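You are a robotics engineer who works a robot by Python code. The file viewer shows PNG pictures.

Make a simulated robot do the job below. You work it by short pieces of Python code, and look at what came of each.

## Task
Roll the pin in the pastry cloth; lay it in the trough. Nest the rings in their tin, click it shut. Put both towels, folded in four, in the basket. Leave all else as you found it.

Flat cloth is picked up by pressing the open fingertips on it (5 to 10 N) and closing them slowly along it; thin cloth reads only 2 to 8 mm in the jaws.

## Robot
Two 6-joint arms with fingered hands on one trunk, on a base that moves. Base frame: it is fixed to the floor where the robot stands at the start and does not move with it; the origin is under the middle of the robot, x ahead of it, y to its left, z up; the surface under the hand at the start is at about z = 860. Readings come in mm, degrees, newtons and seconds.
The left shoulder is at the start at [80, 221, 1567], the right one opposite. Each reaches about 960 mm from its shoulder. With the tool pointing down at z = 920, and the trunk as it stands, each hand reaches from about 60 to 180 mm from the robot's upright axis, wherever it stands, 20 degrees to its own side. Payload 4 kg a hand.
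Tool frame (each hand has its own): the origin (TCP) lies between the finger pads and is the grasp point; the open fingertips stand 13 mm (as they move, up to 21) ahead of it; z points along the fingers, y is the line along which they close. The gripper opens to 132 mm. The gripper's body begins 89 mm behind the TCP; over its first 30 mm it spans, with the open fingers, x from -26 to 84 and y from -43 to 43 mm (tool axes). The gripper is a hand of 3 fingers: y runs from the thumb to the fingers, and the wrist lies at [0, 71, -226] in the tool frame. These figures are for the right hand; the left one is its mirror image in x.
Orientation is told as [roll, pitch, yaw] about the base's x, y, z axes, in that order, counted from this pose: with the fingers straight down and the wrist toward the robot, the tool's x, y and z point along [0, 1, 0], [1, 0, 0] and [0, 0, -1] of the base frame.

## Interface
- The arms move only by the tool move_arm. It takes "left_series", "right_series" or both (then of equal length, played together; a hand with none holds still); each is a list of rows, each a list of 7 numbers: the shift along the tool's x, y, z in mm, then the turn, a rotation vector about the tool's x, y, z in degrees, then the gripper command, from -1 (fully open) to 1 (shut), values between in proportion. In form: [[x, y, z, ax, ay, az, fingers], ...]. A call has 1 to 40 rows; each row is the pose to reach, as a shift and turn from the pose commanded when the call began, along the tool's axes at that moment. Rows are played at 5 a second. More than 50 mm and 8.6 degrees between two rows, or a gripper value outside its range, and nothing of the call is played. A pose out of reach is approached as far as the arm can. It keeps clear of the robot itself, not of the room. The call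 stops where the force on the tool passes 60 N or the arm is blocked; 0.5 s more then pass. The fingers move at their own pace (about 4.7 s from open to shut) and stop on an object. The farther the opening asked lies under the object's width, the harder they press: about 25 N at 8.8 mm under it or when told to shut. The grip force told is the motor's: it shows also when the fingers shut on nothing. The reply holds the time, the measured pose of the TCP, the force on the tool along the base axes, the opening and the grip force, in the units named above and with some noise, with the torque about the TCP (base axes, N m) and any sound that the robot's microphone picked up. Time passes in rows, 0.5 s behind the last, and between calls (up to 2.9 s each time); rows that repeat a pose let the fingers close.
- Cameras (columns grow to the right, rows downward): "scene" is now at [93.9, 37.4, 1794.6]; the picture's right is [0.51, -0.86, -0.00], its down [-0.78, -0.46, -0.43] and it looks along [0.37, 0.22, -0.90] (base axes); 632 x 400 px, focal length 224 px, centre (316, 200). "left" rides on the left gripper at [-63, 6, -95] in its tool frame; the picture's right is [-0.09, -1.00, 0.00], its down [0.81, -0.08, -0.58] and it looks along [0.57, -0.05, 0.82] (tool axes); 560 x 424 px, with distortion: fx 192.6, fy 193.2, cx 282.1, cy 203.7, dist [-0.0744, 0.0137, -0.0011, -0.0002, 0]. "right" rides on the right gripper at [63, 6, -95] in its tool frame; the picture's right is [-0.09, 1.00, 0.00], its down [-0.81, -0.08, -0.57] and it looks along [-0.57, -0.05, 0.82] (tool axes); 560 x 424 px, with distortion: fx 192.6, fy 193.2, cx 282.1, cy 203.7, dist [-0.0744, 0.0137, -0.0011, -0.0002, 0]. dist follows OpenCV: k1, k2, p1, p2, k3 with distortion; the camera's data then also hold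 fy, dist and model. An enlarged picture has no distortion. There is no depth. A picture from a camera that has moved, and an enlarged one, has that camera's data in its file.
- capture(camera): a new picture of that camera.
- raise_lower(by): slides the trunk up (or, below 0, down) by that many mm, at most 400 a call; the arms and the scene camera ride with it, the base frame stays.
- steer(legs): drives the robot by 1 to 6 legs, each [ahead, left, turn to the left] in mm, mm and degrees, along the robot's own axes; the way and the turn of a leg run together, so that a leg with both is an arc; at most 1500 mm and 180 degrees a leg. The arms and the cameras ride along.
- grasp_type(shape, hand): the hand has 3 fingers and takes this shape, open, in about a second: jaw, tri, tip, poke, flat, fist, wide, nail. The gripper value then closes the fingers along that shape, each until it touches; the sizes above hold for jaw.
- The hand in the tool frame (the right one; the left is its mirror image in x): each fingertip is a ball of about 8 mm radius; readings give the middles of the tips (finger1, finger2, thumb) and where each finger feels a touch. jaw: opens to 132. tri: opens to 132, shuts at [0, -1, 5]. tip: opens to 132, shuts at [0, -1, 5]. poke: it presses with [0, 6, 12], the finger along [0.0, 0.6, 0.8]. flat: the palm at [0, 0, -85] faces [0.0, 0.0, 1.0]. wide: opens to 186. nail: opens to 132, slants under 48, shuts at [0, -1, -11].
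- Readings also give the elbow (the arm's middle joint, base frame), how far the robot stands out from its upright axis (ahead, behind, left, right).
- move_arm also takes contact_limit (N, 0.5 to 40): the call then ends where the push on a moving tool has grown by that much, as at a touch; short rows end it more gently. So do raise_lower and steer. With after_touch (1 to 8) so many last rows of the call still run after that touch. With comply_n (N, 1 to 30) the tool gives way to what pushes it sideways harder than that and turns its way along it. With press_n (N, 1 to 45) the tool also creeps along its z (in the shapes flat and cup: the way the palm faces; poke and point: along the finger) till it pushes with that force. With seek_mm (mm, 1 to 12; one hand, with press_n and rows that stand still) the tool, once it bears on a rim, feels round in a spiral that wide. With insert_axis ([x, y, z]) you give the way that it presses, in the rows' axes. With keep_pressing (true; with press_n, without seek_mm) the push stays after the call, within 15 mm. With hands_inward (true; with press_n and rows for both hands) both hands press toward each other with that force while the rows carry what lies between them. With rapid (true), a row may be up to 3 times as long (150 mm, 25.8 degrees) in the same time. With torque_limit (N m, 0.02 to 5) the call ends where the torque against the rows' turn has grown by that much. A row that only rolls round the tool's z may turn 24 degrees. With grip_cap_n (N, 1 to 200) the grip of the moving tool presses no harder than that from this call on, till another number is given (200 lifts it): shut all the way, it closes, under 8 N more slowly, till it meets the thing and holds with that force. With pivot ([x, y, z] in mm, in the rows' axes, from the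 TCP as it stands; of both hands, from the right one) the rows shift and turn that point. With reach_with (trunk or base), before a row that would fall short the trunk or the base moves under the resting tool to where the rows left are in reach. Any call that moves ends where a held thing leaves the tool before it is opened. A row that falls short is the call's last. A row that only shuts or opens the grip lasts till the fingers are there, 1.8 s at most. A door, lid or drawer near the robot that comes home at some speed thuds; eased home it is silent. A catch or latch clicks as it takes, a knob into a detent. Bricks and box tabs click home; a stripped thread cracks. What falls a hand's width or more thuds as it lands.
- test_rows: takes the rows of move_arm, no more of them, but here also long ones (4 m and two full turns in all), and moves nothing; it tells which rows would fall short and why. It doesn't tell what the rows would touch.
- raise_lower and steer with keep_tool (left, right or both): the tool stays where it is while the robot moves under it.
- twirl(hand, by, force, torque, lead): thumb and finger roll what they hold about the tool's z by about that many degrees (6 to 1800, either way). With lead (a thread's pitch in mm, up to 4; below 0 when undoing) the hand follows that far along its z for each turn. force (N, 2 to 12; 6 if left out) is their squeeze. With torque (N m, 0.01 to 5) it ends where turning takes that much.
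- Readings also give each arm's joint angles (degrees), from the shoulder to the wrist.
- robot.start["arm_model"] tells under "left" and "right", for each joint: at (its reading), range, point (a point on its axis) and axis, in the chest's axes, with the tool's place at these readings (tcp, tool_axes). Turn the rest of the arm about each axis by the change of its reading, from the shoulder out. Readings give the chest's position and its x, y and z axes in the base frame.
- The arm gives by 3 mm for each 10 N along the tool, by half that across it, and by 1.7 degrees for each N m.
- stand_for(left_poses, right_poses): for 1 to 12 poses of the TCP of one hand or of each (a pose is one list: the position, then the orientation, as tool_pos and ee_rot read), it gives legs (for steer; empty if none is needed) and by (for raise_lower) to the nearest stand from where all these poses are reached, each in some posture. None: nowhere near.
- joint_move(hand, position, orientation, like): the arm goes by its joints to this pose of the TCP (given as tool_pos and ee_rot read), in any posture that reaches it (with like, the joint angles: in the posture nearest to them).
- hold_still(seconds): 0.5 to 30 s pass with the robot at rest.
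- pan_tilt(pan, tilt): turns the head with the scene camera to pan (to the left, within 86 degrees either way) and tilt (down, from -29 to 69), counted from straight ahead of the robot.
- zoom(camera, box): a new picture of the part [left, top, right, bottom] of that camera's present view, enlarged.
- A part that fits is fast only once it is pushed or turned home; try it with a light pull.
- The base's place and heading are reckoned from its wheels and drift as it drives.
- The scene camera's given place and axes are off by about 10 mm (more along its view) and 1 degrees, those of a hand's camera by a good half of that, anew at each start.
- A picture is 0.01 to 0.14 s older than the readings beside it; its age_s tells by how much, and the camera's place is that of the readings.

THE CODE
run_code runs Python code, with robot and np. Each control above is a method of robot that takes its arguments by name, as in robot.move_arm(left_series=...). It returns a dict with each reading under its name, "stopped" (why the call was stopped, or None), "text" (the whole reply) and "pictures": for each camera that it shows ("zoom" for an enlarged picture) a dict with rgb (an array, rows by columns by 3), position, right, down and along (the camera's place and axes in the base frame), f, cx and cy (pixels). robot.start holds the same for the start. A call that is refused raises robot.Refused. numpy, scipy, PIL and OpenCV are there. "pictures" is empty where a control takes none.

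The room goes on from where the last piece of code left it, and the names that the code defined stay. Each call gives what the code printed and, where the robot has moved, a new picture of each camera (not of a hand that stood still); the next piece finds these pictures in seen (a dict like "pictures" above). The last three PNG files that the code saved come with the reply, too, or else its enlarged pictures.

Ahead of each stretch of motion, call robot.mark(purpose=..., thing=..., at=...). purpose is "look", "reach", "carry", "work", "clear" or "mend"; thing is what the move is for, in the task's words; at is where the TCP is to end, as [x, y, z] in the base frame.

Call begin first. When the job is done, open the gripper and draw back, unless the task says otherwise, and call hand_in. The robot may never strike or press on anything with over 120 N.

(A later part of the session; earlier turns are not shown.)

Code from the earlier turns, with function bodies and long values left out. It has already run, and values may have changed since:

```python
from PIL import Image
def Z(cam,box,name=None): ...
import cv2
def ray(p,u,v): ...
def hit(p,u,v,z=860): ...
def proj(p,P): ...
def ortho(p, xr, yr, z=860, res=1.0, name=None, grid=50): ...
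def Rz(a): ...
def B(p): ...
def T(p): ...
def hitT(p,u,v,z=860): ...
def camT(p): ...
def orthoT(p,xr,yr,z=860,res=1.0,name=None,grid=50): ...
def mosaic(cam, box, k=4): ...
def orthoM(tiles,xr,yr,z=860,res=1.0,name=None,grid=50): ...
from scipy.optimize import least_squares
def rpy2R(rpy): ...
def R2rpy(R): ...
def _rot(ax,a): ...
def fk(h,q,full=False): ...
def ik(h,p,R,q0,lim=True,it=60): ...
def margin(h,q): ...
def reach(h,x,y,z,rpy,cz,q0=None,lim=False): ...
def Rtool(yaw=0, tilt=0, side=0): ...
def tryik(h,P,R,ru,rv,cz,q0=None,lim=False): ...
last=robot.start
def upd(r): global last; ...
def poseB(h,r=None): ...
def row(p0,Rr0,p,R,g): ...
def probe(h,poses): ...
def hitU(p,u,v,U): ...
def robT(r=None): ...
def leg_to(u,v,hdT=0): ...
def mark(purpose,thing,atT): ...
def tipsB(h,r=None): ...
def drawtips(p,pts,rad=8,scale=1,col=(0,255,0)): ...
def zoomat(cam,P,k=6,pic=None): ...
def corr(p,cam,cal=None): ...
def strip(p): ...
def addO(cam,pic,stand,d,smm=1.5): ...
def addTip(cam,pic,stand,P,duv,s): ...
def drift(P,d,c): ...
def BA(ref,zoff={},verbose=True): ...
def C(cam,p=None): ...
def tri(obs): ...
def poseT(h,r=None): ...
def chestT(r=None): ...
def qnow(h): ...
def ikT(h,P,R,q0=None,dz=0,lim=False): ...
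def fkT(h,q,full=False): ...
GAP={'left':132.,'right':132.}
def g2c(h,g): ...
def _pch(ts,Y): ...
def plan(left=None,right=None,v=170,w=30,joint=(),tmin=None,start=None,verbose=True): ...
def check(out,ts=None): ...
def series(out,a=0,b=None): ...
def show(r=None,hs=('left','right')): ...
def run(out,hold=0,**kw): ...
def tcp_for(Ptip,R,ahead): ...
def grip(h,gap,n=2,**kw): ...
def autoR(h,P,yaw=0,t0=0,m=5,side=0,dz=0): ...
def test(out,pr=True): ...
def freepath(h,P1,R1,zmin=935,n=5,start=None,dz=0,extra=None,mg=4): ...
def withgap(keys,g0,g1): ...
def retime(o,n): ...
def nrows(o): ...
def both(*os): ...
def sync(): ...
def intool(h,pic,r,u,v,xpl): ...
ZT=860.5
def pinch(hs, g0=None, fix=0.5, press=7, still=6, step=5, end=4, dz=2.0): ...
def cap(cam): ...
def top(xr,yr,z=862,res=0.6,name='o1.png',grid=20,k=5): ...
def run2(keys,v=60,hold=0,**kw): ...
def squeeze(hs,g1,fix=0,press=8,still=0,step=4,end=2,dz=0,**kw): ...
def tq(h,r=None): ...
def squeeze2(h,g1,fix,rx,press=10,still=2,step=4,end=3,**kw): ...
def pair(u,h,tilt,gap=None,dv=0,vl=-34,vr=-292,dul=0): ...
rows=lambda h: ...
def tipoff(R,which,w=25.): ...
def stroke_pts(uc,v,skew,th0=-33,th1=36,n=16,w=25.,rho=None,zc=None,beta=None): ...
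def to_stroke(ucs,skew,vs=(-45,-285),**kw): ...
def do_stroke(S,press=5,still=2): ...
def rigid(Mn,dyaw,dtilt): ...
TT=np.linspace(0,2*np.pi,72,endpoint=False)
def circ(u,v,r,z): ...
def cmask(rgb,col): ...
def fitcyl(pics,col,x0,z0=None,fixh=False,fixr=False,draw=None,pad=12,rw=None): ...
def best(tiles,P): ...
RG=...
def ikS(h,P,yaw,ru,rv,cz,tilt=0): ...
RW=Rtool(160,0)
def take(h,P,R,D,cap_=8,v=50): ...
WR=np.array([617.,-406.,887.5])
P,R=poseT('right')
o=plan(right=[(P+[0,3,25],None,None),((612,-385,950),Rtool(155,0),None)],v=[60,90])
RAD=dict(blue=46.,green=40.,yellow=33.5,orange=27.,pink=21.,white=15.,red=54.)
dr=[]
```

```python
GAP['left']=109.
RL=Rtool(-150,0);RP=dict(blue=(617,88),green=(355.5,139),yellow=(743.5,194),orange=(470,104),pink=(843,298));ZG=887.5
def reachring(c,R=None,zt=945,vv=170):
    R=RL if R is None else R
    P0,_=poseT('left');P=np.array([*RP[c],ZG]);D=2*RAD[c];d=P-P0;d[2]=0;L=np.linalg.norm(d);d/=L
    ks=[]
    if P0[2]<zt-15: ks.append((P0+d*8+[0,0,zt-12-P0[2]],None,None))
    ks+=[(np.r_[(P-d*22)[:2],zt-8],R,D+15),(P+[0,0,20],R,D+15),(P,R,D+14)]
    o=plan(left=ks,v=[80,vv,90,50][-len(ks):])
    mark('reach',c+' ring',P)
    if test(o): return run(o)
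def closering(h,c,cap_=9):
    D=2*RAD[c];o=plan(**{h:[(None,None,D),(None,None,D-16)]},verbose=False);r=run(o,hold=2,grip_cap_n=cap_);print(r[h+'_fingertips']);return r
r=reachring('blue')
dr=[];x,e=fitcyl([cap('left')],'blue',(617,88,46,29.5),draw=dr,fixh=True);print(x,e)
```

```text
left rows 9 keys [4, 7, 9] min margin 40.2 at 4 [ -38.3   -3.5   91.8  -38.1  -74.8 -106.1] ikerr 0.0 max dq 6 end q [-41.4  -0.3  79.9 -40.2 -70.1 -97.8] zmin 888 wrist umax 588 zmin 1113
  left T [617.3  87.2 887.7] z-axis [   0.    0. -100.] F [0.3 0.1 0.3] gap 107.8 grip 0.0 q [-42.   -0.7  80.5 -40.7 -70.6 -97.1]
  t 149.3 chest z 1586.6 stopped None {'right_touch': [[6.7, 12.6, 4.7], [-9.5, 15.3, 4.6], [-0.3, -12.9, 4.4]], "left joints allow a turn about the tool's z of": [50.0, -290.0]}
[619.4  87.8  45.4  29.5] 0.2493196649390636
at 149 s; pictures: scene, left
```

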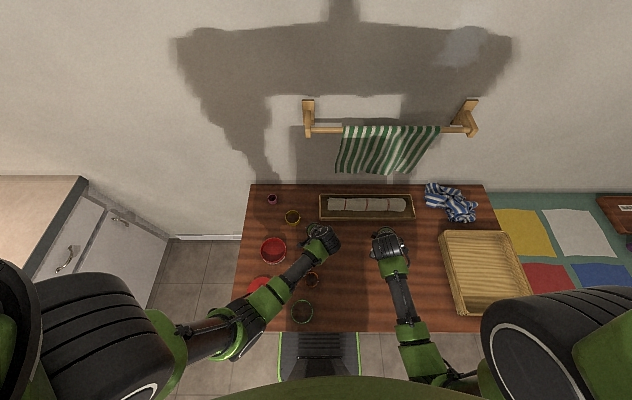

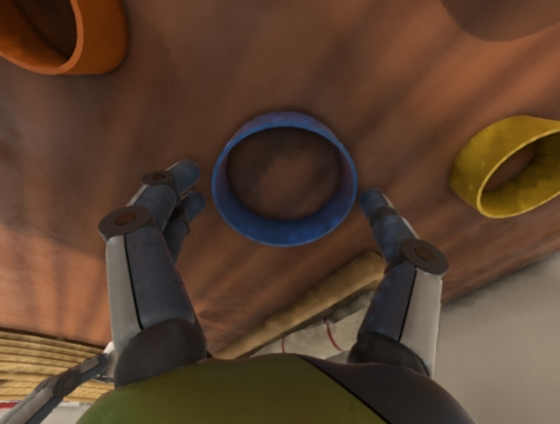

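```python
TIN=np.array([590.,267.])
def ringoff(h,c):
    # ring centre in tool xy from the three tips
    t=np.array(last[h+'_fingertips'])[:,:2];rr=RAD[c]+6.8
    s=least_squares(lambda x:np.linalg.norm(t-x,axis=1)-rr,[0,0.]);return np.r_[0.3*s.x[0],s.x[1],0]
def carryring(h,c,tgt,R,z=930):
    P0,_=poseT(h);off=R@ringoff(h,c);P=np.r_[tgt,z]-off;d=P-P0;d[2]=0;d/=np.linalg.norm(d)
    o=plan(**{h:[(P0+d*6+[0,0,38],None,None),(P-d*25+[0,0,9],R,None),(P,R,None)]},v=[70,170,60])
    mark('carry',c+' ring',np.r_[P[:2],910])
    if test(o): r=run(o,hold=1)
    print('off',off)
def lookring(h,c,zt_below=895,name='o1.png'):
    p=cap(h);P,R=poseT(h);zb=P[2]-(ZG-ZT);zt=zb+29.5;ce=P+R@ringoff(h,c)
    ims=[]
    for z,lab in((zt,'held top'),(zt_below,'below')):
        im=orthoT(p,(TIN[0]-70,TIN[0]+70),(TIN[1]-70,TIN[1]+70),z=z,res=0.25,grid=10)
        cc=(int((TIN[1]+70-ce[1])/0.25),int((TIN[0]+70-ce[0])/0.25))
        for rr in ([RAD[c]] if lab=='held top' else [RAD[c],RAD[c]+6.3]):
            for a in TT[::2]: cv2.circle(im,(int(cc[0]+rr*4*np.cos(a)),int(cc[1]+rr*4*np.sin(a))),2,(255,255,255),-1)
        ims.append(im)
    Image.fromarray(np.hstack(ims)).save(name);print('ring centre',ce)
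r=closering('left','blue')
carryring('left','blue',TIN,RL)
lookring('left','blue')
```

```text
left T [617.2  87.1 887.2] z-axis [   0.    0. -100.] F [-0.2  0.5  0.6] gap 84.2 grip 8.8 q [-42.   -0.7  80.4 -40.7 -70.6 -97. ]
  t 151.9 chest z 1586.6 stopped None {'left_mean force': [-0.3, 0.35, 0.44], 'left_touch': [[-10.1, 44.9, 4.7], [9.6, 44.4, 5.7], [-0.6, -45.5, 4.2]], 'right_mean force': [-0.17, -0.37, -0.16], 'right_touch': [[6.7, 12.9, 4.1], [-9.1, 14.7, 5.2], [-0.1, -13.1, 3.7]], "left joints allow a turn about the tool's z of": [50.0, -290.0]}
[[-12.3, 50.8, 5.4], [12.1, 49.9, 4.6], [0.4, -50.3, 4.0]]
left rows 11 keys [3, 8, 11] min margin 40.2 at 3 [ -40.9   -2.6   88.8  -39.1  -74.8 -102.3] ikerr 0.0 max dq 6 end q [ -14.   -18.4  104.   -31.2  -58.6 -126.1] zmin 887 wrist umax 555 zmin 1112
  left T [591.7 266.  930.5] z-axis [  -0.    0. -100.] F [ 0.5 -0.4 -0.1] gap 84.2 grip 8.7 q [ -14.5  -18.6  104.4  -31.3  -59.1 -126.2]
  t 154.6 chest z 1586.7 stopped None {'left_touch': [[-10.0, 45.1, 5.0], [9.7, 43.6, 5.5], [-0.7, -45.6, 4.1]], 'right_touch': [[7.1, 12.7, 4.6], [-9.2, 14.8, 4.6], [-0.1, -12.4, 4.4]], "left joints allow a turn about the tool's z of": [30.0, -90.0]}
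off [-1.1  1.4  0. ]
ring centre [590.6 267.4 930.5]
at 155 s; pictures: scene, left, o1.png
```

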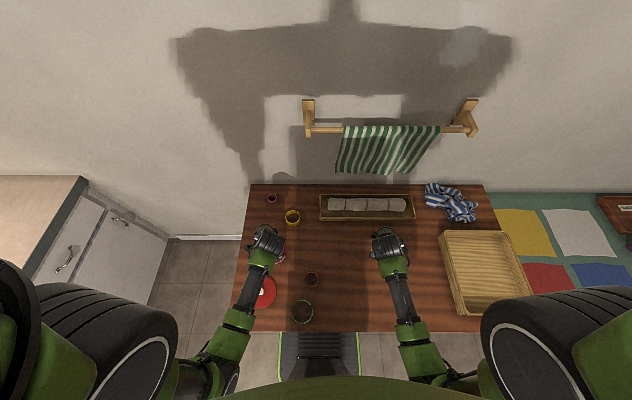

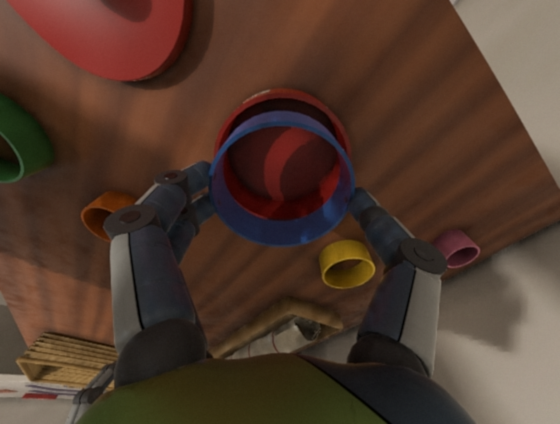

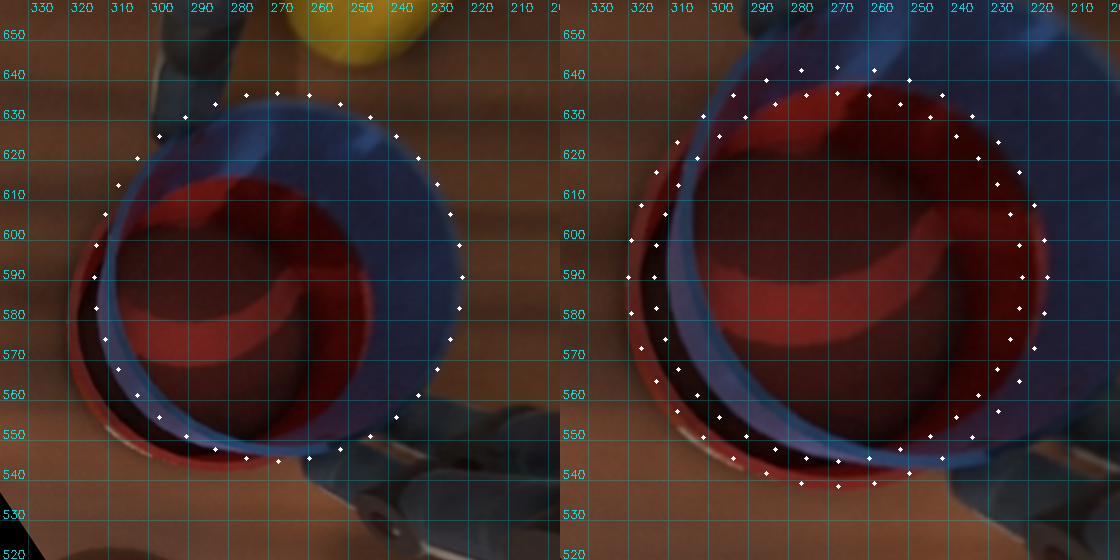

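```python
def setring(h,c,z,dxy=(0,0)):
    P,R=poseT(h);o=plan(**{h:[(np.r_[P[:2]+np.array(dxy),z],None,None)]},v=24,verbose=False)
    r=run(o,contact_limit=3)
    if r['stopped']: return r
    mark('clear',c+' ring',np.r_[P[:2],935])
    GAP[h]=last[h+'_finger_gap'];o=plan(**{h:[(None,None,2*RAD[c]+6)]},verbose=False);return run(o,hold=1)
r=setring('left','blue',910.5)
```

```text
left T [592.  266.2 910.7] z-axis [  -0.    0. -100.] F [-0.9  0.2  0.2] gap 84.2 grip 9.0 q [ -14.5  -17.9  100.6  -32.5  -56.4 -124.1]
  t 156.1 chest z 1586.7 stopped None {'left_touch': [[-10.0, 44.6, 5.2], [10.4, 44.5, 4.8], [-0.8, -45.1, 3.9]], 'right_touch': [[6.8, 12.5, 5.2], [-9.0, 14.3, 4.6], [-0.1, -13.0, 4.5]], "left joints allow a turn about the tool's z of": [30.0, -100.0]}
  left T [591.7 266.2 910.6] z-axis [  -0.    0. -100.] F [-0.6  0.   0.5] gap 96.6 grip 0.0 q [ -14.5  -18.   100.6  -32.5  -56.3 -124.1]
  t 157.8 chest z 1586.7 stopped None {'left_mean force': [-0.72, -0.13, 0.34], 'right_mean force': [-0.15, -0.39, -0.16], 'right_touch': [[7.3, 13.1, 4.5], [-9.5, 15.0, 4.9], [0.1, -12.6, 3.5]], "left joints allow a turn about the tool's z of": [30.0, -100.0]}
at 158 s; pictures: scene, left
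```

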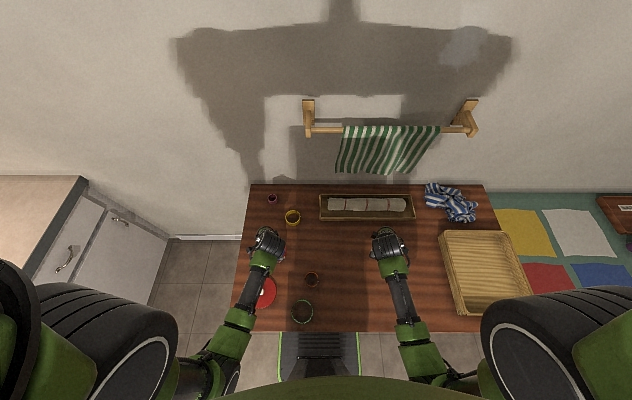

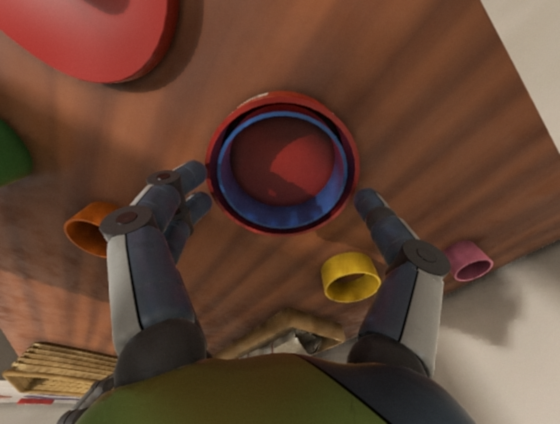

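```python
def looktin(h,z=892,name='o1.png',rads=(),ce=None):
    p=cap(h);im=orthoT(C(h,zoomat(h,B(np.r_[TIN,z]),2,p)),(TIN[0]-65,TIN[0]+65),(TIN[1]-65,TIN[1]+65),z=z,res=0.2,grid=10)
    ce=TIN if ce is None else ce
    im=np.clip(im.astype(float)*1.35,0,255).astype(np.uint8)
    cc=(int((TIN[1]+65-ce[1])/0.2),int((TIN[0]+65-ce[0])/0.2))
    for rr in rads:
        for a in TT[::3]: cv2.circle(im,(int(cc[0]+rr*5*np.cos(a)),int(cc[1]+rr*5*np.sin(a))),2,(255,255,255),-1)
    Image.fromarray(im).save(name)
TIN=np.array([591.,266.5])
looktin('left',rads=(45.5,))
r=reachring('green')
```

```text
left rows 15 keys [2, 10, 13, 15] min margin 16.9 at 12 [-85.2 -28.3 108.8 -35.9 -98.1 -64.5] ikerr 0.0 max dq 12 end q [-86.2 -26.5 102.2 -35.3 -94.7 -60.9] zmin 888 wrist umax 531 zmin 1113
  left T [355.2 138.9 887.8] z-axis [   0.    0. -100.] F [0.2 0.4 0.4] gap 93.1 grip 0.1 q [-87.2 -26.3 102.2 -35.1 -95.5 -60.2]
  t 161.8 chest z 1586.7 stopped None {'right_touch': [[6.7, 12.4, 3.5], [-9.9, 14.3, 5.4], [0.0, -13.2, 3.3]], "left joints allow a turn about the tool's z of": [80.0, -50.0]}
at 162 s; pictures: scene, left, o1.png
```

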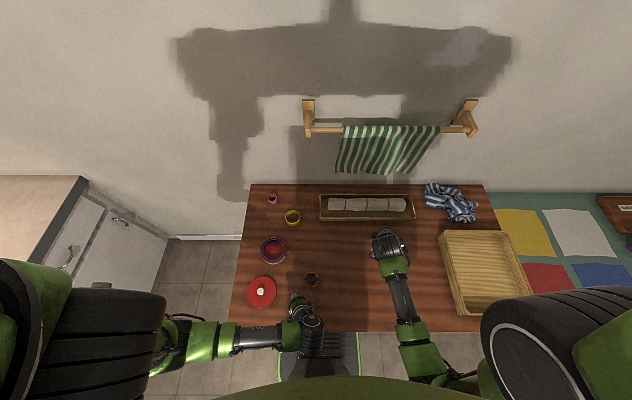

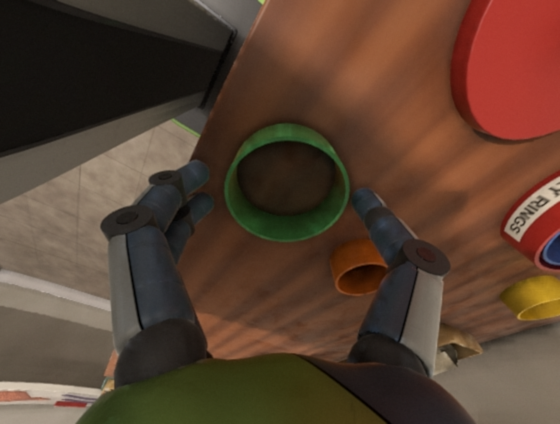

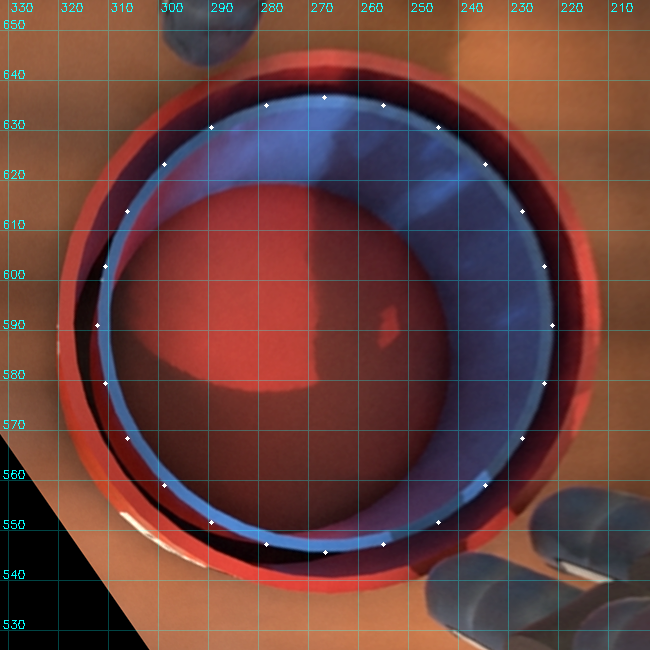

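```python
def ringoff(h,c):
    t=np.array(last[h+'_fingertips']);yf=t[:2,1].mean();yt=t[2,1];rr=RAD[c]+6.0
    return np.array([-0.5 if h=='left' else 0.,(yf-np.sqrt(rr**2-12**2)+yt+rr)/2,0])
r=closering('left','green')
carryring('left','green',TIN,RL)
lookring('left','green',892)
```

```text
left T [355.6 139.  887.6] z-axis [   0.    0. -100.] F [0.4 0.1 0.6] gap 72.6 grip 9.0 q [-87.1 -26.3 102.2 -35.2 -95.4 -60.3]
  t 164.4 chest z 1586.7 stopped None {'left_mean force': [0.18, 0.3, 0.45], 'left_touch': [[-9.8, 39.6, 4.7], [10.3, 39.7, 5.3], [-1.1, -37.4, 3.7]], 'right_mean force': [-0.09, -0.43, -0.19], 'right_touch': [[6.7, 12.6, 4.1], [-8.5, 15.2, 6.4], [-0.2, -13.5, 4.2]], "left joints allow a turn about the tool's z of": [80.0, -50.0]}
[[-12.6, 44.5, 5.0], [12.2, 45.4, 5.2], [0.4, -44.9, 4.7]]
left rows 13 keys [3, 10, 13] min margin 16.7 at 3 [-84.4 -28.6 110.1 -36.2 -98.3 -65.7] ikerr 0.0 max dq 15 end q [ -13.8  -18.2  103.8  -31.2  -58.6 -126.3] zmin 888 wrist umax 531 zmin 1113
  left T [592.6 265.4 929.5] z-axis [  -0.   -0. -100.] F [ 0.6 -0.  -0.3] gap 72.6 grip 9.1 q [ -14.6  -18.5  104.2  -31.6  -58.9 -125.5]
  t 167.5 chest z 1586.7 stopped None {'left_touch': [[-9.5, 38.8, 5.7], [9.9, 39.0, 5.1], [-1.1, -38.3, 4.4]], 'right_touch': [[6.5, 13.5, 3.8], [-9.8, 15.3, 5.0], [0.4, -12.8, 3.6]], "left joints allow a turn about the tool's z of": [30.0, -90.0]}
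off [-1.  0.  0.]
ring centre [591.6 265.4 929.5]
at 168 s; pictures: scene, left, o1.png
```

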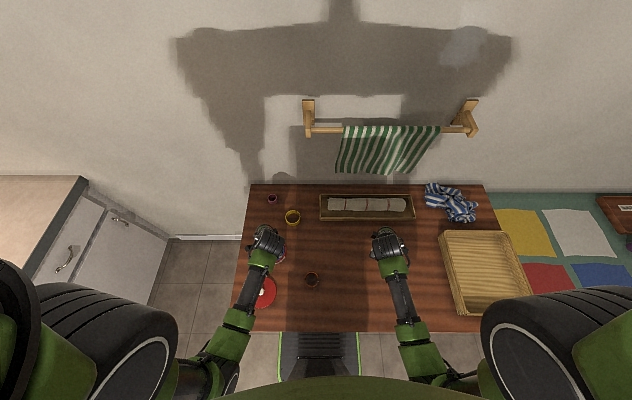

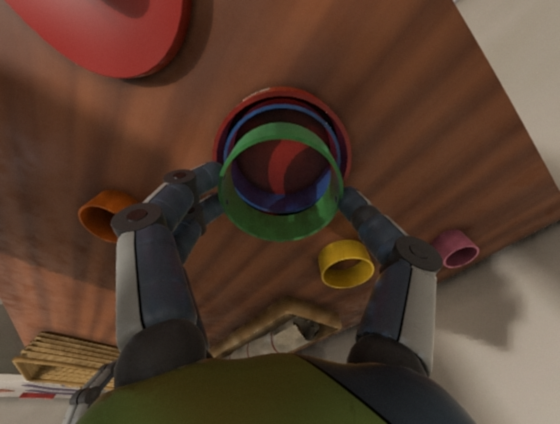

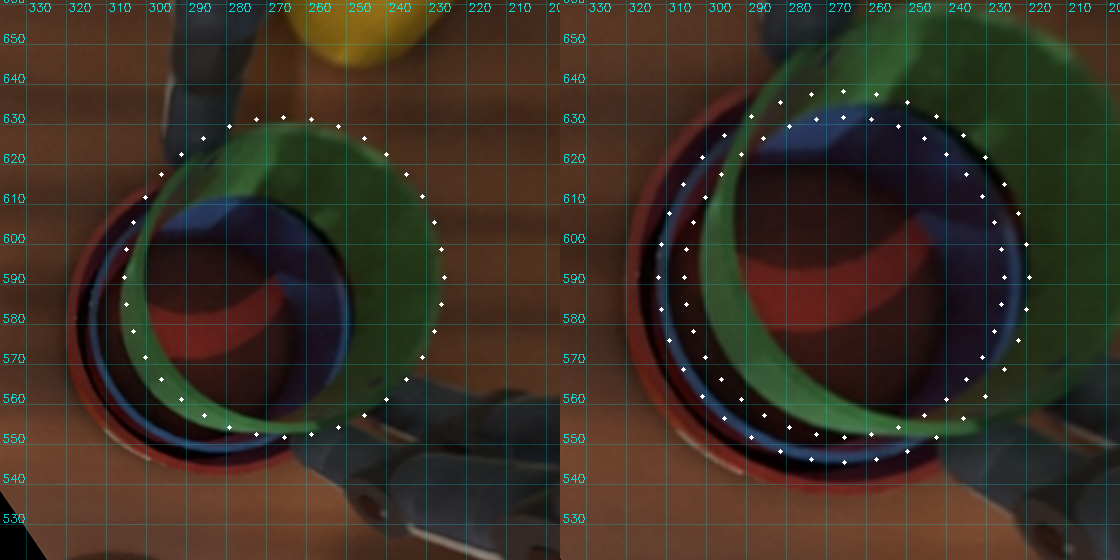

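```python
r=setring('left','green',910,(-0.5,1.5))
looktin('left',rads=(39.3,))
if not r['stopped']: r=reachring('yellow')
```

```text
left T [592.4 267.  909.9] z-axis [   0.    0. -100.] F [0.5 0.1 0.3] gap 72.6 grip 8.9 q [ -14.2  -18.   100.5  -32.6  -56.  -123.7]
  t 169.3 chest z 1586.7 stopped None {'left_touch': [[-9.8, 39.4, 5.2], [10.2, 39.3, 5.2], [-1.2, -38.2, 3.8]], 'right_touch': [[7.1, 13.4, 6.1], [-8.5, 14.3, 5.0], [0.4, -12.8, 3.6]], "left joints allow a turn about the tool's z of": [30.0, -100.0]}
  left T [592.2 267.1 910. ] z-axis [   0.    0. -100.] F [0.4 0.3 0.3] gap 85.4 grip 0.1 q [ -14.2  -18.   100.5  -32.6  -56.  -123.7]
  t 171.0 chest z 1586.7 stopped None {'left_mean force': [0.4, 0.36, 0.32], 'right_mean force': [-0.08, -0.44, -0.13], 'right_touch': [[7.4, 13.7, 5.5], [-9.1, 14.9, 4.6], [0.3, -12.4, 3.7]], "left joints allow a turn about the tool's z of": [30.0, -100.0]}
left rows 12 keys [2, 7, 10, 12] min margin 43.5 at 2 [ -14.   -17.1  103.5  -31.1  -59.3 -126.5] ikerr 0.0 max dq 5 end q [ -18.5    9.1   68.5  -36.   -54.5 -116.3] zmin 888 wrist umax 682 zmin 1113
  left T [743.3 193.8 887.6] z-axis [   0.    0. -100.] F [-0.4  0.1  0.4] gap 81.0 grip 0.0 q [ -18.9    8.4   69.7  -36.1  -55.1 -116.1]
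  t 174.6 chest z 1586.6 stopped None {'right_touch': [[7.1, 13.1, 4.4], [-9.6, 15.1, 5.4], [0.4, -12.7, 3.3]], "left joints allow a turn about the tool's z of": [30.0, -310.0]}
at 175 s; pictures: scene, left, o1.png
```

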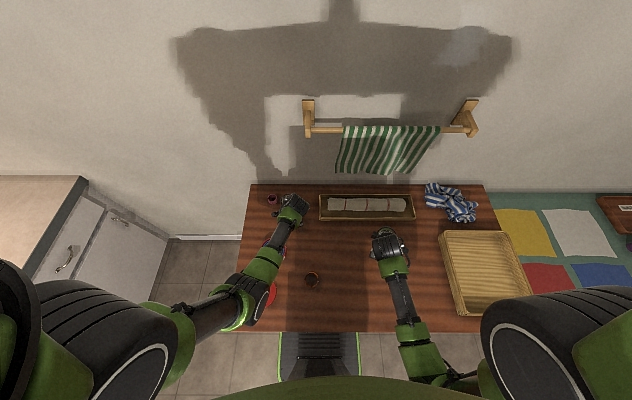

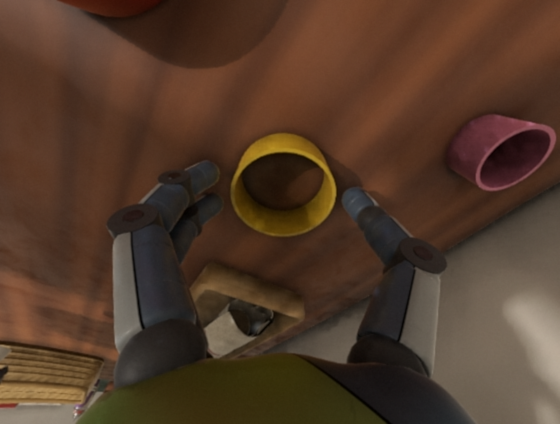

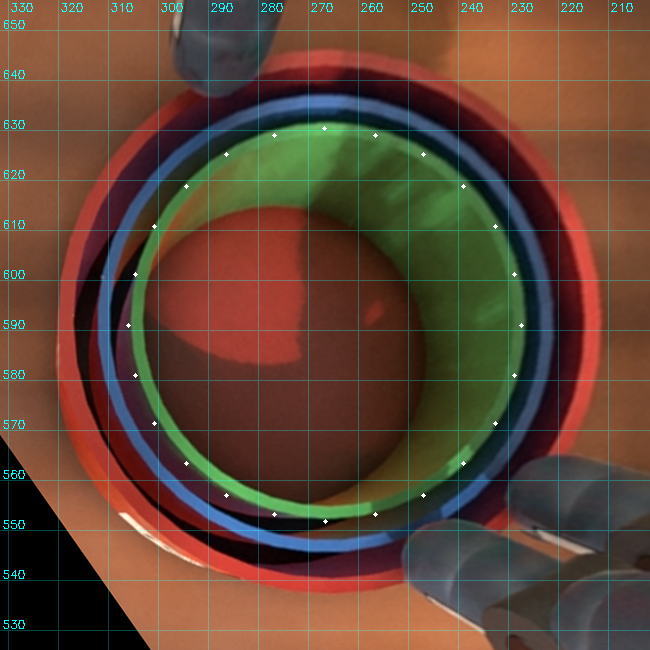

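```python
r=closering('left','yellow')
carryring('left','yellow',TIN+[0.4,0.6],RL,z=926)
lookring('left','yellow',892)
```

```text
left T [743.2 194.  887.6] z-axis [   0.    0. -100.] F [-0.5  0.2  0.6] gap 60.2 grip 9.2 q [ -18.9    8.4   69.8  -36.1  -55.1 -116.1]
  t 177.1 chest z 1586.6 stopped None {'left_mean force': [-0.4, -0.03, 0.48], 'left_touch': [[-10.2, 33.8, 5.4], [9.2, 33.6, 4.5], [-0.6, -32.2, 4.1]], 'right_mean force': [-0.09, -0.45, -0.17], 'right_touch': [[7.3, 13.2, 5.2], [-8.8, 14.5, 3.8], [0.1, -12.9, 3.7]], "left joints allow a turn about the tool's z of": [30.0, -310.0]}
[[-11.9, 38.2, 5.2], [12.0, 38.8, 5.3], [-0.1, -37.8, 3.2]]
left rows 11 keys [3, 8, 11] min margin 43.9 at 10 [ -13.7  -17.7  103.1  -31.2  -58.4 -126.3] ikerr 0.0 max dq 6 end q [ -13.6  -18.1  103.1  -31.3  -57.9 -126.1] zmin 888 wrist umax 682 zmin 1113
  left T [592.7 268.3 926.3] z-axis [   0.   -0. -100.] F [0.8 0.3 0.2] gap 60.2 grip 9.0 q [ -14.   -18.5  103.6  -31.6  -58.1 -125.7]
  t 179.8 chest z 1586.6 stopped None {'left_touch': [[-10.3, 33.1, 4.5], [8.6, 34.2, 4.9], [-0.1, -32.3, 4.2]], 'right_touch': [[6.8, 12.4, 5.7], [-9.4, 15.2, 4.6], [-0.1, -13.0, 3.9]], "left joints allow a turn about the tool's z of": [30.0, -90.0]}
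off [-1.4 -0.2  0. ]
ring centre [591.3 268.1 926.3]
at 180 s; pictures: scene, left, o1.png
```

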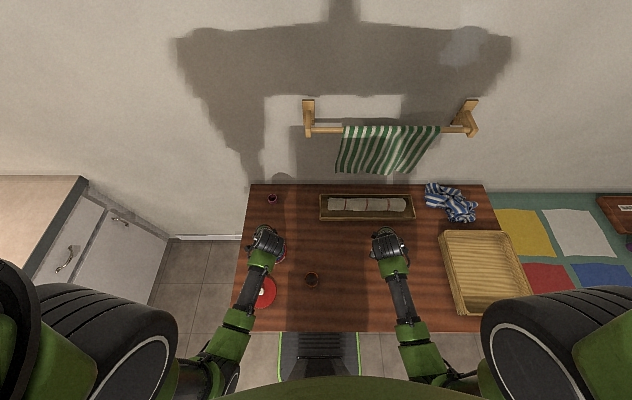

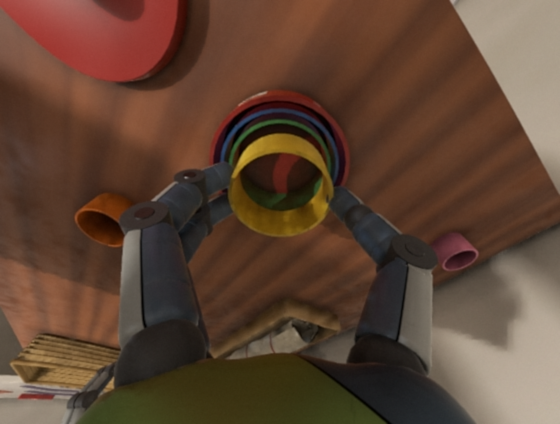

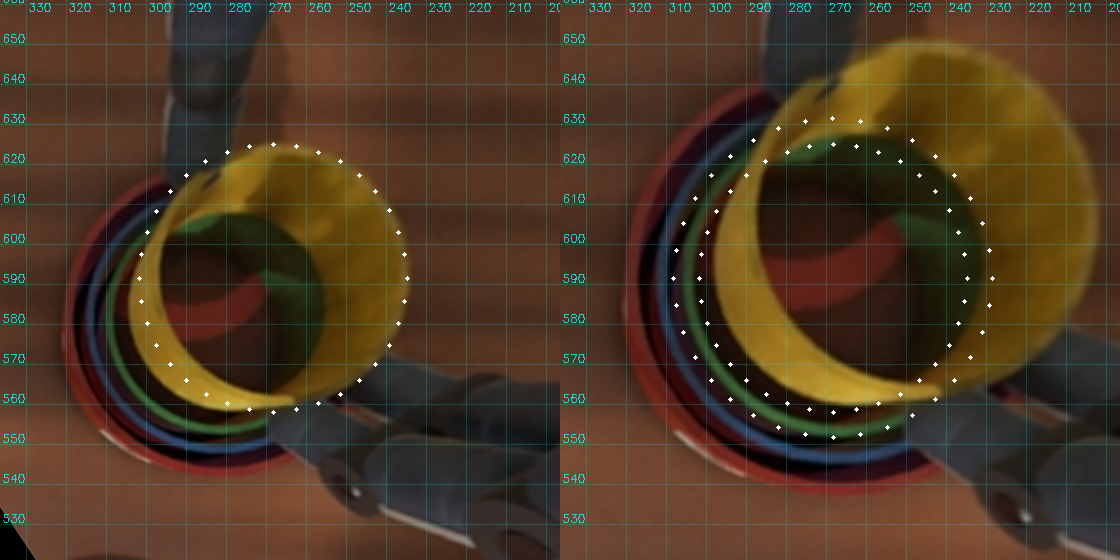

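```python
r=setring('left','yellow',908.5,(-0.5,-0.7))
looktin('left',rads=(33.2,),name='o2.png')
if not r['stopped']:
    r=reachring('orange')
    x,e=fitcyl([cap('left')],'orange',(*RP['orange'],27,29.5),fixh=True);print(x,e)
```

```text
left T [592.3 267.5 908.6] z-axis [   0.    0. -100.] F [0.3 0.4 0.3] gap 60.2 grip 9.1 q [ -14.2  -17.9  100.2  -32.7  -55.8 -123.6]
  t 181.1 chest z 1586.6 stopped None {'left_touch': [[-10.1, 33.0, 4.4], [8.9, 33.5, 4.5], [0.1, -31.9, 3.1]], 'right_touch': [[7.5, 13.0, 4.6], [-8.9, 15.2, 5.5], [0.5, -13.3, 3.9]], "left joints allow a turn about the tool's z of": [30.0, -100.0]}
  left T [592.1 267.5 908.4] z-axis [   0.    0. -100.] F [0.3 0.2 0.4] gap 72.6 grip 0.1 q [ -14.2  -18.   100.2  -32.7  -55.8 -123.6]
  t 182.8 chest z 1586.6 stopped None {'left_mean force': [-0.05, 0.37, 0.25], 'right_mean force': [-0.13, -0.42, -0.17], 'right_touch': [[6.6, 13.1, 4.3], [-9.2, 14.2, 4.9], [0.2, -13.6, 4.4]], "left joints allow a turn about the tool's z of": [30.0, -100.0]}
left rows 13 keys [2, 8, 11, 13] min margin 29.7 at 9 [-58.  -18.9 104.7 -40.  -85.3 -89. ] ikerr 0.0 max dq 9 end q [-60.4 -16.7  95.4 -40.4 -81.5 -82.6] zmin 888 wrist umax 531 zmin 1113
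  left T [469.2 104.3 887.9] z-axis [   0.    0. -100.] F [ 0.5  0.1 -0.2] gap 68.2 grip 0.1 q [-61.3 -16.8  95.7 -40.5 -82.2 -81.9]
  t 186.2 chest z 1586.6 stopped None {'right_touch': [[6.9, 13.3, 4.6], [-9.6, 14.9, 5.1], [-0.8, -12.9, 4.2]], "left joints allow a turn about the tool's z of": [70.0, -70.0]}
[472.4 105.4  25.9  29.5] 0.22265996837886332
at 186 s; pictures: scene, left, o2.png
```

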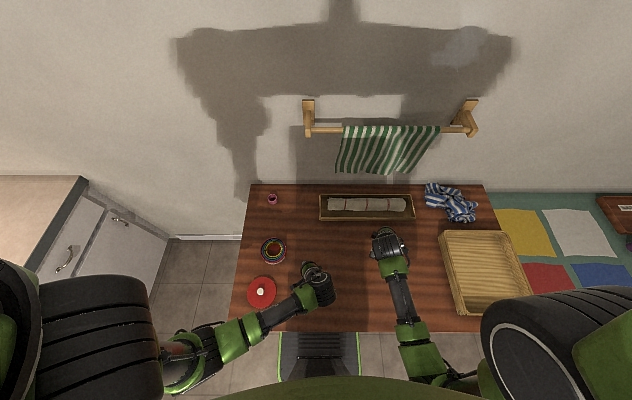

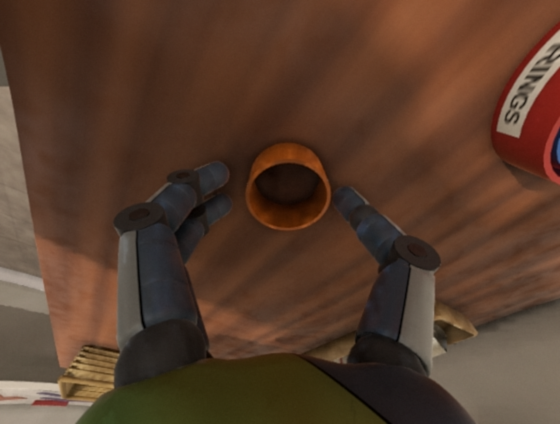

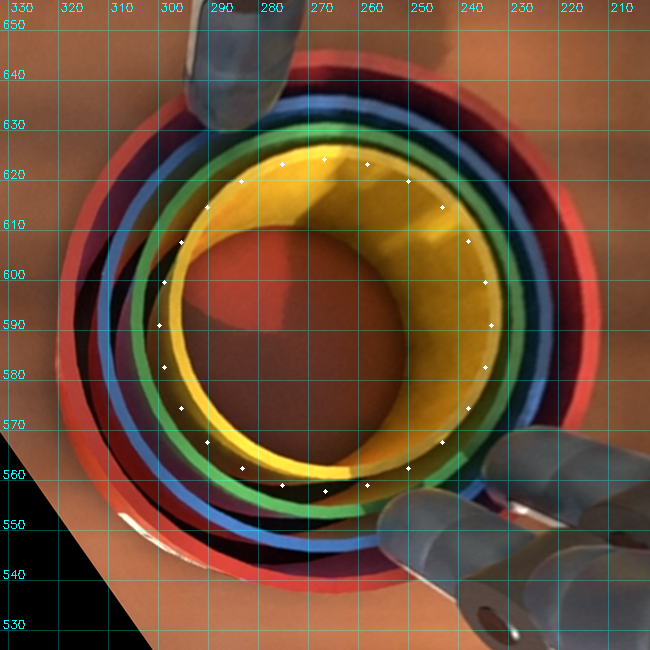

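```python
r=closering('left','orange')
carryring('left','orange',np.array([592.6,265.4]),RL,z=926)
lookring('left','orange',892)
```

```text
left T [469.3 104.3 887.9] z-axis [   0.    0. -100.] F [0.6 0.2 0.2] gap 48.6 grip 8.9 q [-61.3 -16.8  95.7 -40.5 -82.2 -81.9]
  t 188.5 chest z 1586.6 stopped None {'left_mean force': [0.57, 0.33, -0.03], 'left_touch': [[-10.4, 27.4, 5.7], [8.7, 28.1, 5.2], [0.8, -25.7, 3.8]], 'right_mean force': [-0.14, -0.4, -0.21], 'right_touch': [[6.7, 13.0, 4.1], [-8.9, 13.8, 5.5], [0.3, -13.2, 4.3]], "left joints allow a turn about the tool's z of": [70.0, -70.0]}
[[-11.9, 33.0, 4.7], [12.8, 33.2, 5.3], [0.3, -32.4, 3.2]]
left rows 12 keys [3, 9, 12] min margin 29.5 at 3 [-59.2 -18.5 103.5 -40.  -85.5 -87.5] ikerr 0.0 max dq 9 end q [ -13.8  -17.7  102.8  -31.3  -58.1 -125.9] zmin 888 wrist umax 533 zmin 1114
  left T [594.7 265.3 925.7] z-axis [  -0.   -0. -100.] F [ 0.3 -0.1  0. ] gap 48.6 grip 8.9 q [ -14.5  -18.1  103.2  -31.7  -58.4 -125.2]
  t 191.4 chest z 1586.6 stopped None {'left_touch': [[-10.5, 26.9, 5.2], [9.4, 27.4, 5.3], [0.9, -24.7, 3.5]], 'right_touch': [[6.4, 13.0, 3.9], [-8.8, 14.1, 5.9], [-0.2, -12.7, 3.4]], "left joints allow a turn about the tool's z of": [30.0, -90.0]}
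off [-1.5 -0.3  0. ]
ring centre [593.1 264.9 925.7]
at 191 s; pictures: scene, left, o1.png
```

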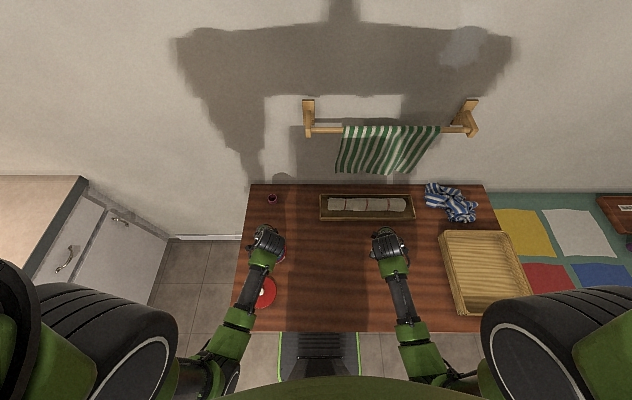

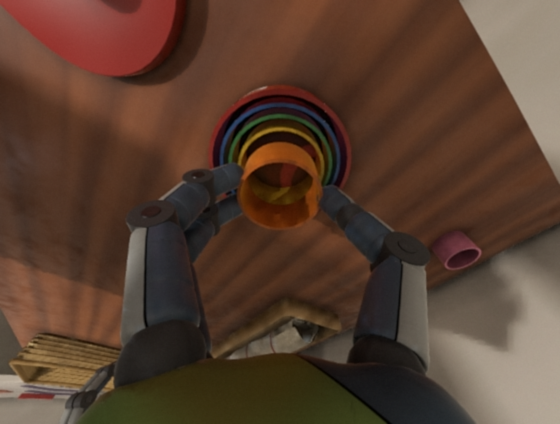

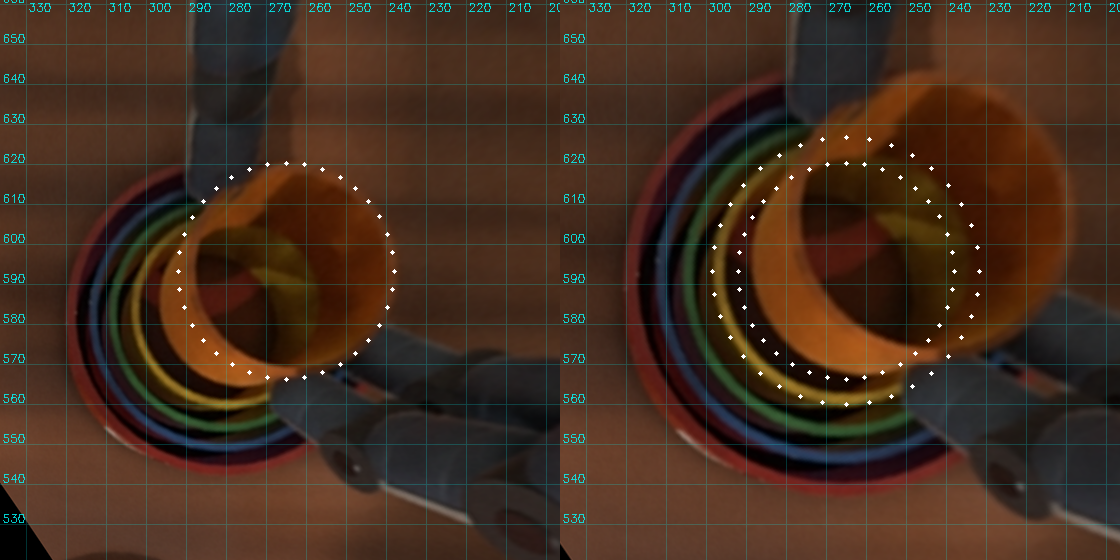

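```python
r=setring('left','orange',907.5,(-0.7,1.2))
looktin('left',rads=(27,),name='o2.png')
if not r['stopped']:
    r=reachring('pink')
    x,e=fitcyl([cap('left')],'pink',(*RP['pink'],21,29.5),fixh=True);print(x,e)
```

```text
left T [594.1 266.3 907.1] z-axis [  -0.   -0. -100.] F [-0.  -0.3  0. ] gap 48.6 grip 8.9 q [ -14.2  -17.6   99.7  -32.5  -55.5 -123.9]
  t 192.9 chest z 1586.6 stopped None {'left_touch': [[-9.6, 27.1, 4.9], [8.9, 27.5, 4.5], [-0.4, -25.3, 3.6]], 'right_touch': [[7.1, 12.8, 4.4], [-9.3, 14.0, 4.7], [-0.2, -13.0, 4.7]], "left joints allow a turn about the tool's z of": [30.0, -100.0]}
  left T [594.1 266.2 907. ] z-axis [  -0.   -0. -100.] F [-0.2 -0.4  0.6] gap 59.5 grip 0.0 q [ -14.2  -17.6   99.7  -32.5  -55.5 -124. ]
  t 194.4 chest z 1586.6 stopped None {'left_mean force': [-0.05, -0.22, 0.45], 'right_mean force': [-0.11, -0.38, -0.14], 'right_touch': [[7.4, 13.1, 4.9], [-9.0, 13.9, 6.1], [0.1, -13.1, 3.8]], "left joints allow a turn about the tool's z of": [30.0, -100.0]}
left rows 14 keys [2, 9, 12, 14] min margin 36.3 at 7 [  -5.3    8.    78.4  -26.6  -55.1 -135.7] ikerr 0.0 max dq 8 end q [  -3.5   24.9   45.4  -32.9  -40.3 -126.9] zmin 888 wrist umax 782 zmin 1113
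  left T [843.5 299.3 888.3] z-axis [  -0.   -0. -100.] F [0.1 0.4 0.6] gap 57.3 grip 0.0 q [  -3.6   23.7   48.1  -32.2  -41.5 -127.9]
  t 197.8 chest z 1586.6 stopped None {'right_touch': [[7.2, 13.4, 3.7], [-9.6, 14.0, 5.1], [0.2, -13.5, 4.1]], "left joints allow a turn about the tool's z of": [20.0, -40.0]}
[845.3 295.5  20.9  29.5] 0.20665437093692648
at 198 s; pictures: scene, left, o2.png
```

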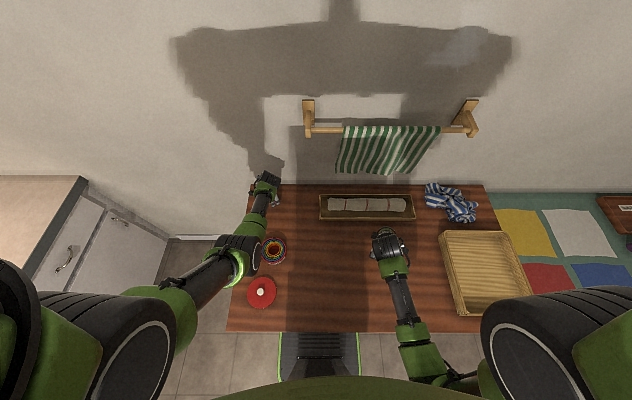

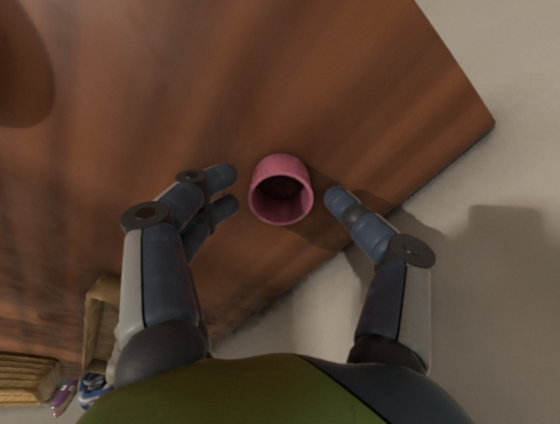

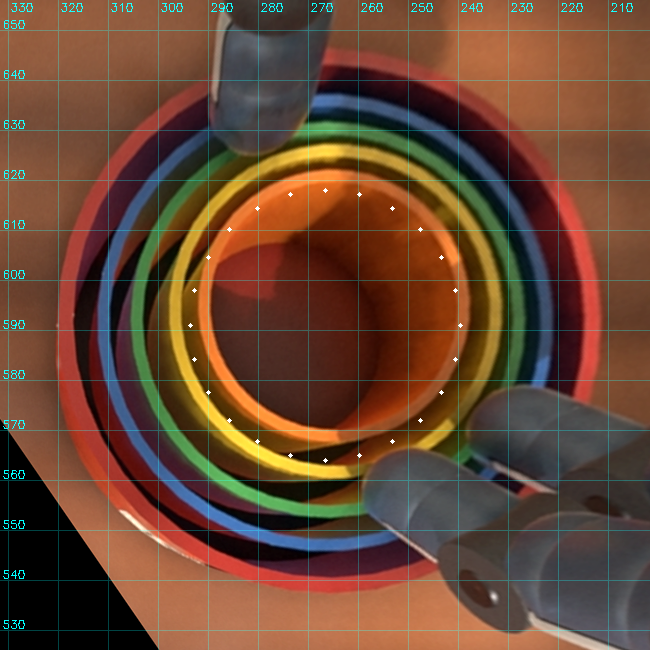

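```python
P,R=poseT('left')
o=plan(left=[(P+[0.5,-2,-0.7],None,42),(None,None,26)],verbose=False);r=run(o,hold=2,grip_cap_n=9);print(r['left_fingertips'])
carryring('left','pink',np.array([592.7,266.]),RL,z=926)
lookring('left','pink',892)
```

```text
left T [843.6 297.2 886.9] z-axis [  -0.   -0. -100.] F [-0.2  0.4  0.7] gap 36.5 grip 8.4 q [  -3.8   23.9   47.4  -32.5  -41.3 -127.3]
  t 200.6 chest z 1586.6 stopped None {'left_mean force': [-0.13, 0.65, 0.78], 'left_touch': [[-10.8, 20.4, 5.6], [8.7, 20.6, 4.7], [0.1, -19.1, 3.4]], 'right_mean force': [-0.11, -0.39, -0.12], 'right_touch': [[7.0, 12.4, 4.6], [-9.1, 14.1, 5.2], [-0.3, -13.6, 3.8]], "left joints allow a turn about the tool's z of": [20.0, -40.0]}
[[-12.4, 25.9, 5.0], [11.9, 27.3, 5.9], [-0.4, -24.7, 4.0]]
left rows 13 keys [3, 10, 13] min margin 37.0 at 6 [  -5.7    6.2   79.9  -26.9  -55.1 -135. ] ikerr 0.0 max dq 9 end q [ -13.6  -17.8  102.9  -31.3  -58.  -126.1] zmin 887 wrist umax 783 zmin 1113
  left T [594.9 266.3 925.4] z-axis [   0.    0. -100.] F [ 0.7 -0.4 -0.4] gap 36.2 grip 8.6 q [ -14.4  -18.2  103.2  -32.   -58.1 -125.1]
  t 203.8 chest z 1586.6 stopped None {'left_touch': [[-9.7, 20.9, 4.3], [9.4, 20.9, 5.0], [-0.8, -18.5, 4.1]], 'right_touch': [[6.7, 13.7, 4.5], [-8.5, 14.1, 5.5], [-0.1, -13.1, 4.0]], "left joints allow a turn about the tool's z of": [30.0, -90.0]}
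off [-2.3 -0.7  0. ]
ring centre [592.6 265.6 925.4]
at 204 s; pictures: scene, left, o1.png
```

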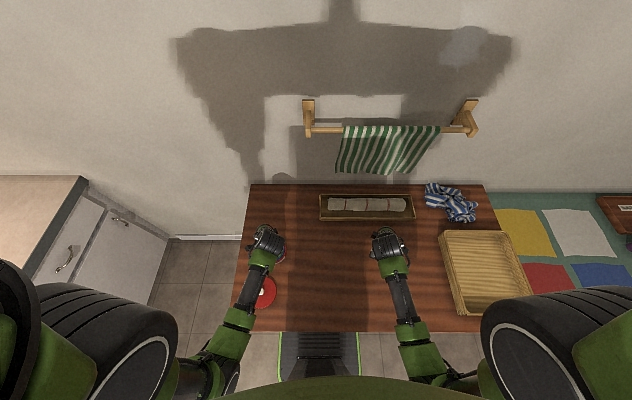

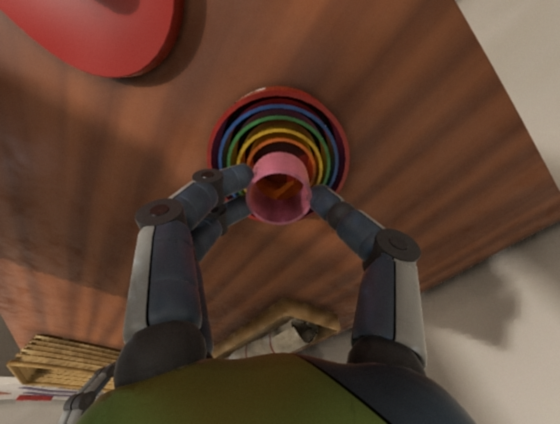

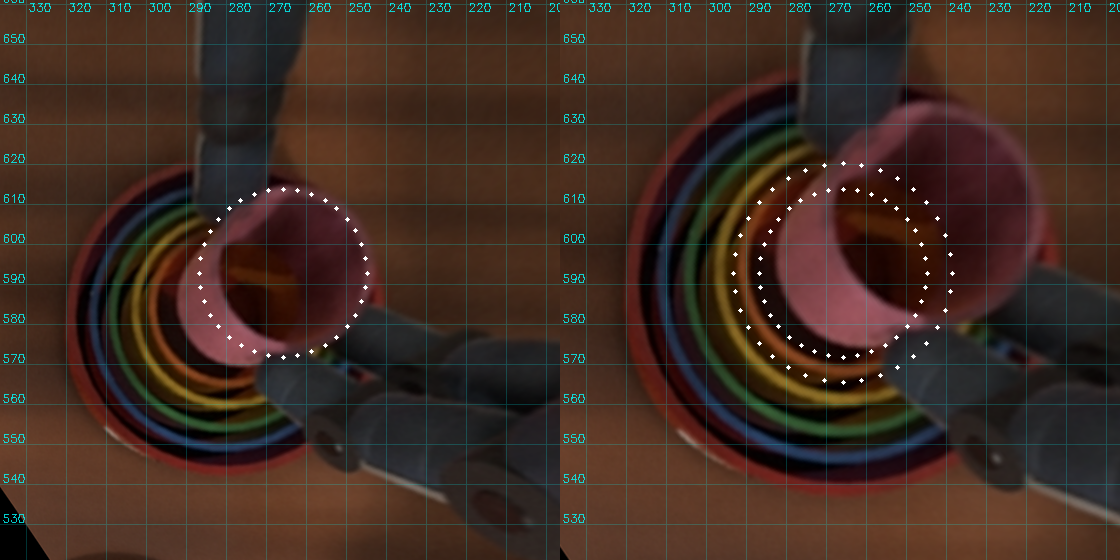

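```python
r=setring('left','pink',906.5,(0.5,0.5))
looktin('left',rads=(21,),name='o2.png')
LID=np.array([425.,301.])
P0,_=poseT('left');PRr,RRr=poseT('right')
RRt=Rtool(140,0)
ol=plan(left=[(P0+[-8,2,26],None,None),((450,298,935),RL,46),((LID[0],LID[1],922),RL,46)],v=[70,150,60],verbose=False)
orr=plan(right=[((600,-80,952),Rtool(152,0),None),((600,235,942),RRt,None),((595,265,926),RRt,None)],v=[110,170,60],verbose=False)
n=nrows(orr);ol2={'left':tuple(np.concatenate([x]+[x[-1:]]*(n-nrows(ol))) for x in ol['left'])}
o={**ol2,**orr};check(o);print(test(o))
```

```text
left T [594.8 266.2 906.8] z-axis [   0.   -0. -100.] F [-0.3  0.2  0.5] gap 36.2 grip 8.9 q [ -14.4  -17.6   99.6  -33.   -55.6 -123.1]
  t 205.1 chest z 1586.6 stopped None {'left_touch': [[-9.8, 21.0, 4.7], [8.8, 20.7, 5.2], [0.3, -17.8, 4.3]], 'right_touch': [[6.9, 13.4, 3.3], [-8.9, 14.8, 5.3], [0.7, -12.4, 4.3]], "left joints allow a turn about the tool's z of": [30.0, -100.0]}
  left T [594.9 266.1 906.8] z-axis [   0.    0. -100.] F [-0.1  0.1  0.4] gap 48.0 grip 0.0 q [ -14.4  -17.6   99.6  -33.   -55.6 -123.1]
  t 206.7 chest z 1586.6 stopped None {'left_mean force': [-0.23, 0.29, 0.3], 'right_mean force': [-0.07, -0.42, -0.14], 'right_touch': [[7.4, 12.9, 4.0], [-9.9, 14.4, 4.2], [0.4, -12.7, 4.1]], "left joints allow a turn about the tool's z of": [30.0, -100.0]}
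left rows 17 keys None min margin 23.0 at 10 [ -17.6  -43.   115.4  -38.1  -49.8 -113.3] ikerr 0.0 max dq 6 end q [ -17.6  -43.   115.4  -38.1  -49.8 -113.3] zmin 907 wrist umax 533 zmin 1132
right rows 17 keys None min margin 25.0 at 13 [-57.2  18.1  65.8 -39.6 -90.  -80.7] ikerr 0.0 max dq 6 end q [-60.5  27.3  48.6 -39.2 -86.  -72.9] zmin 926 wrist umax 546 zmin 1152
True
at 207 s; pictures: scene, left, o2.png
```

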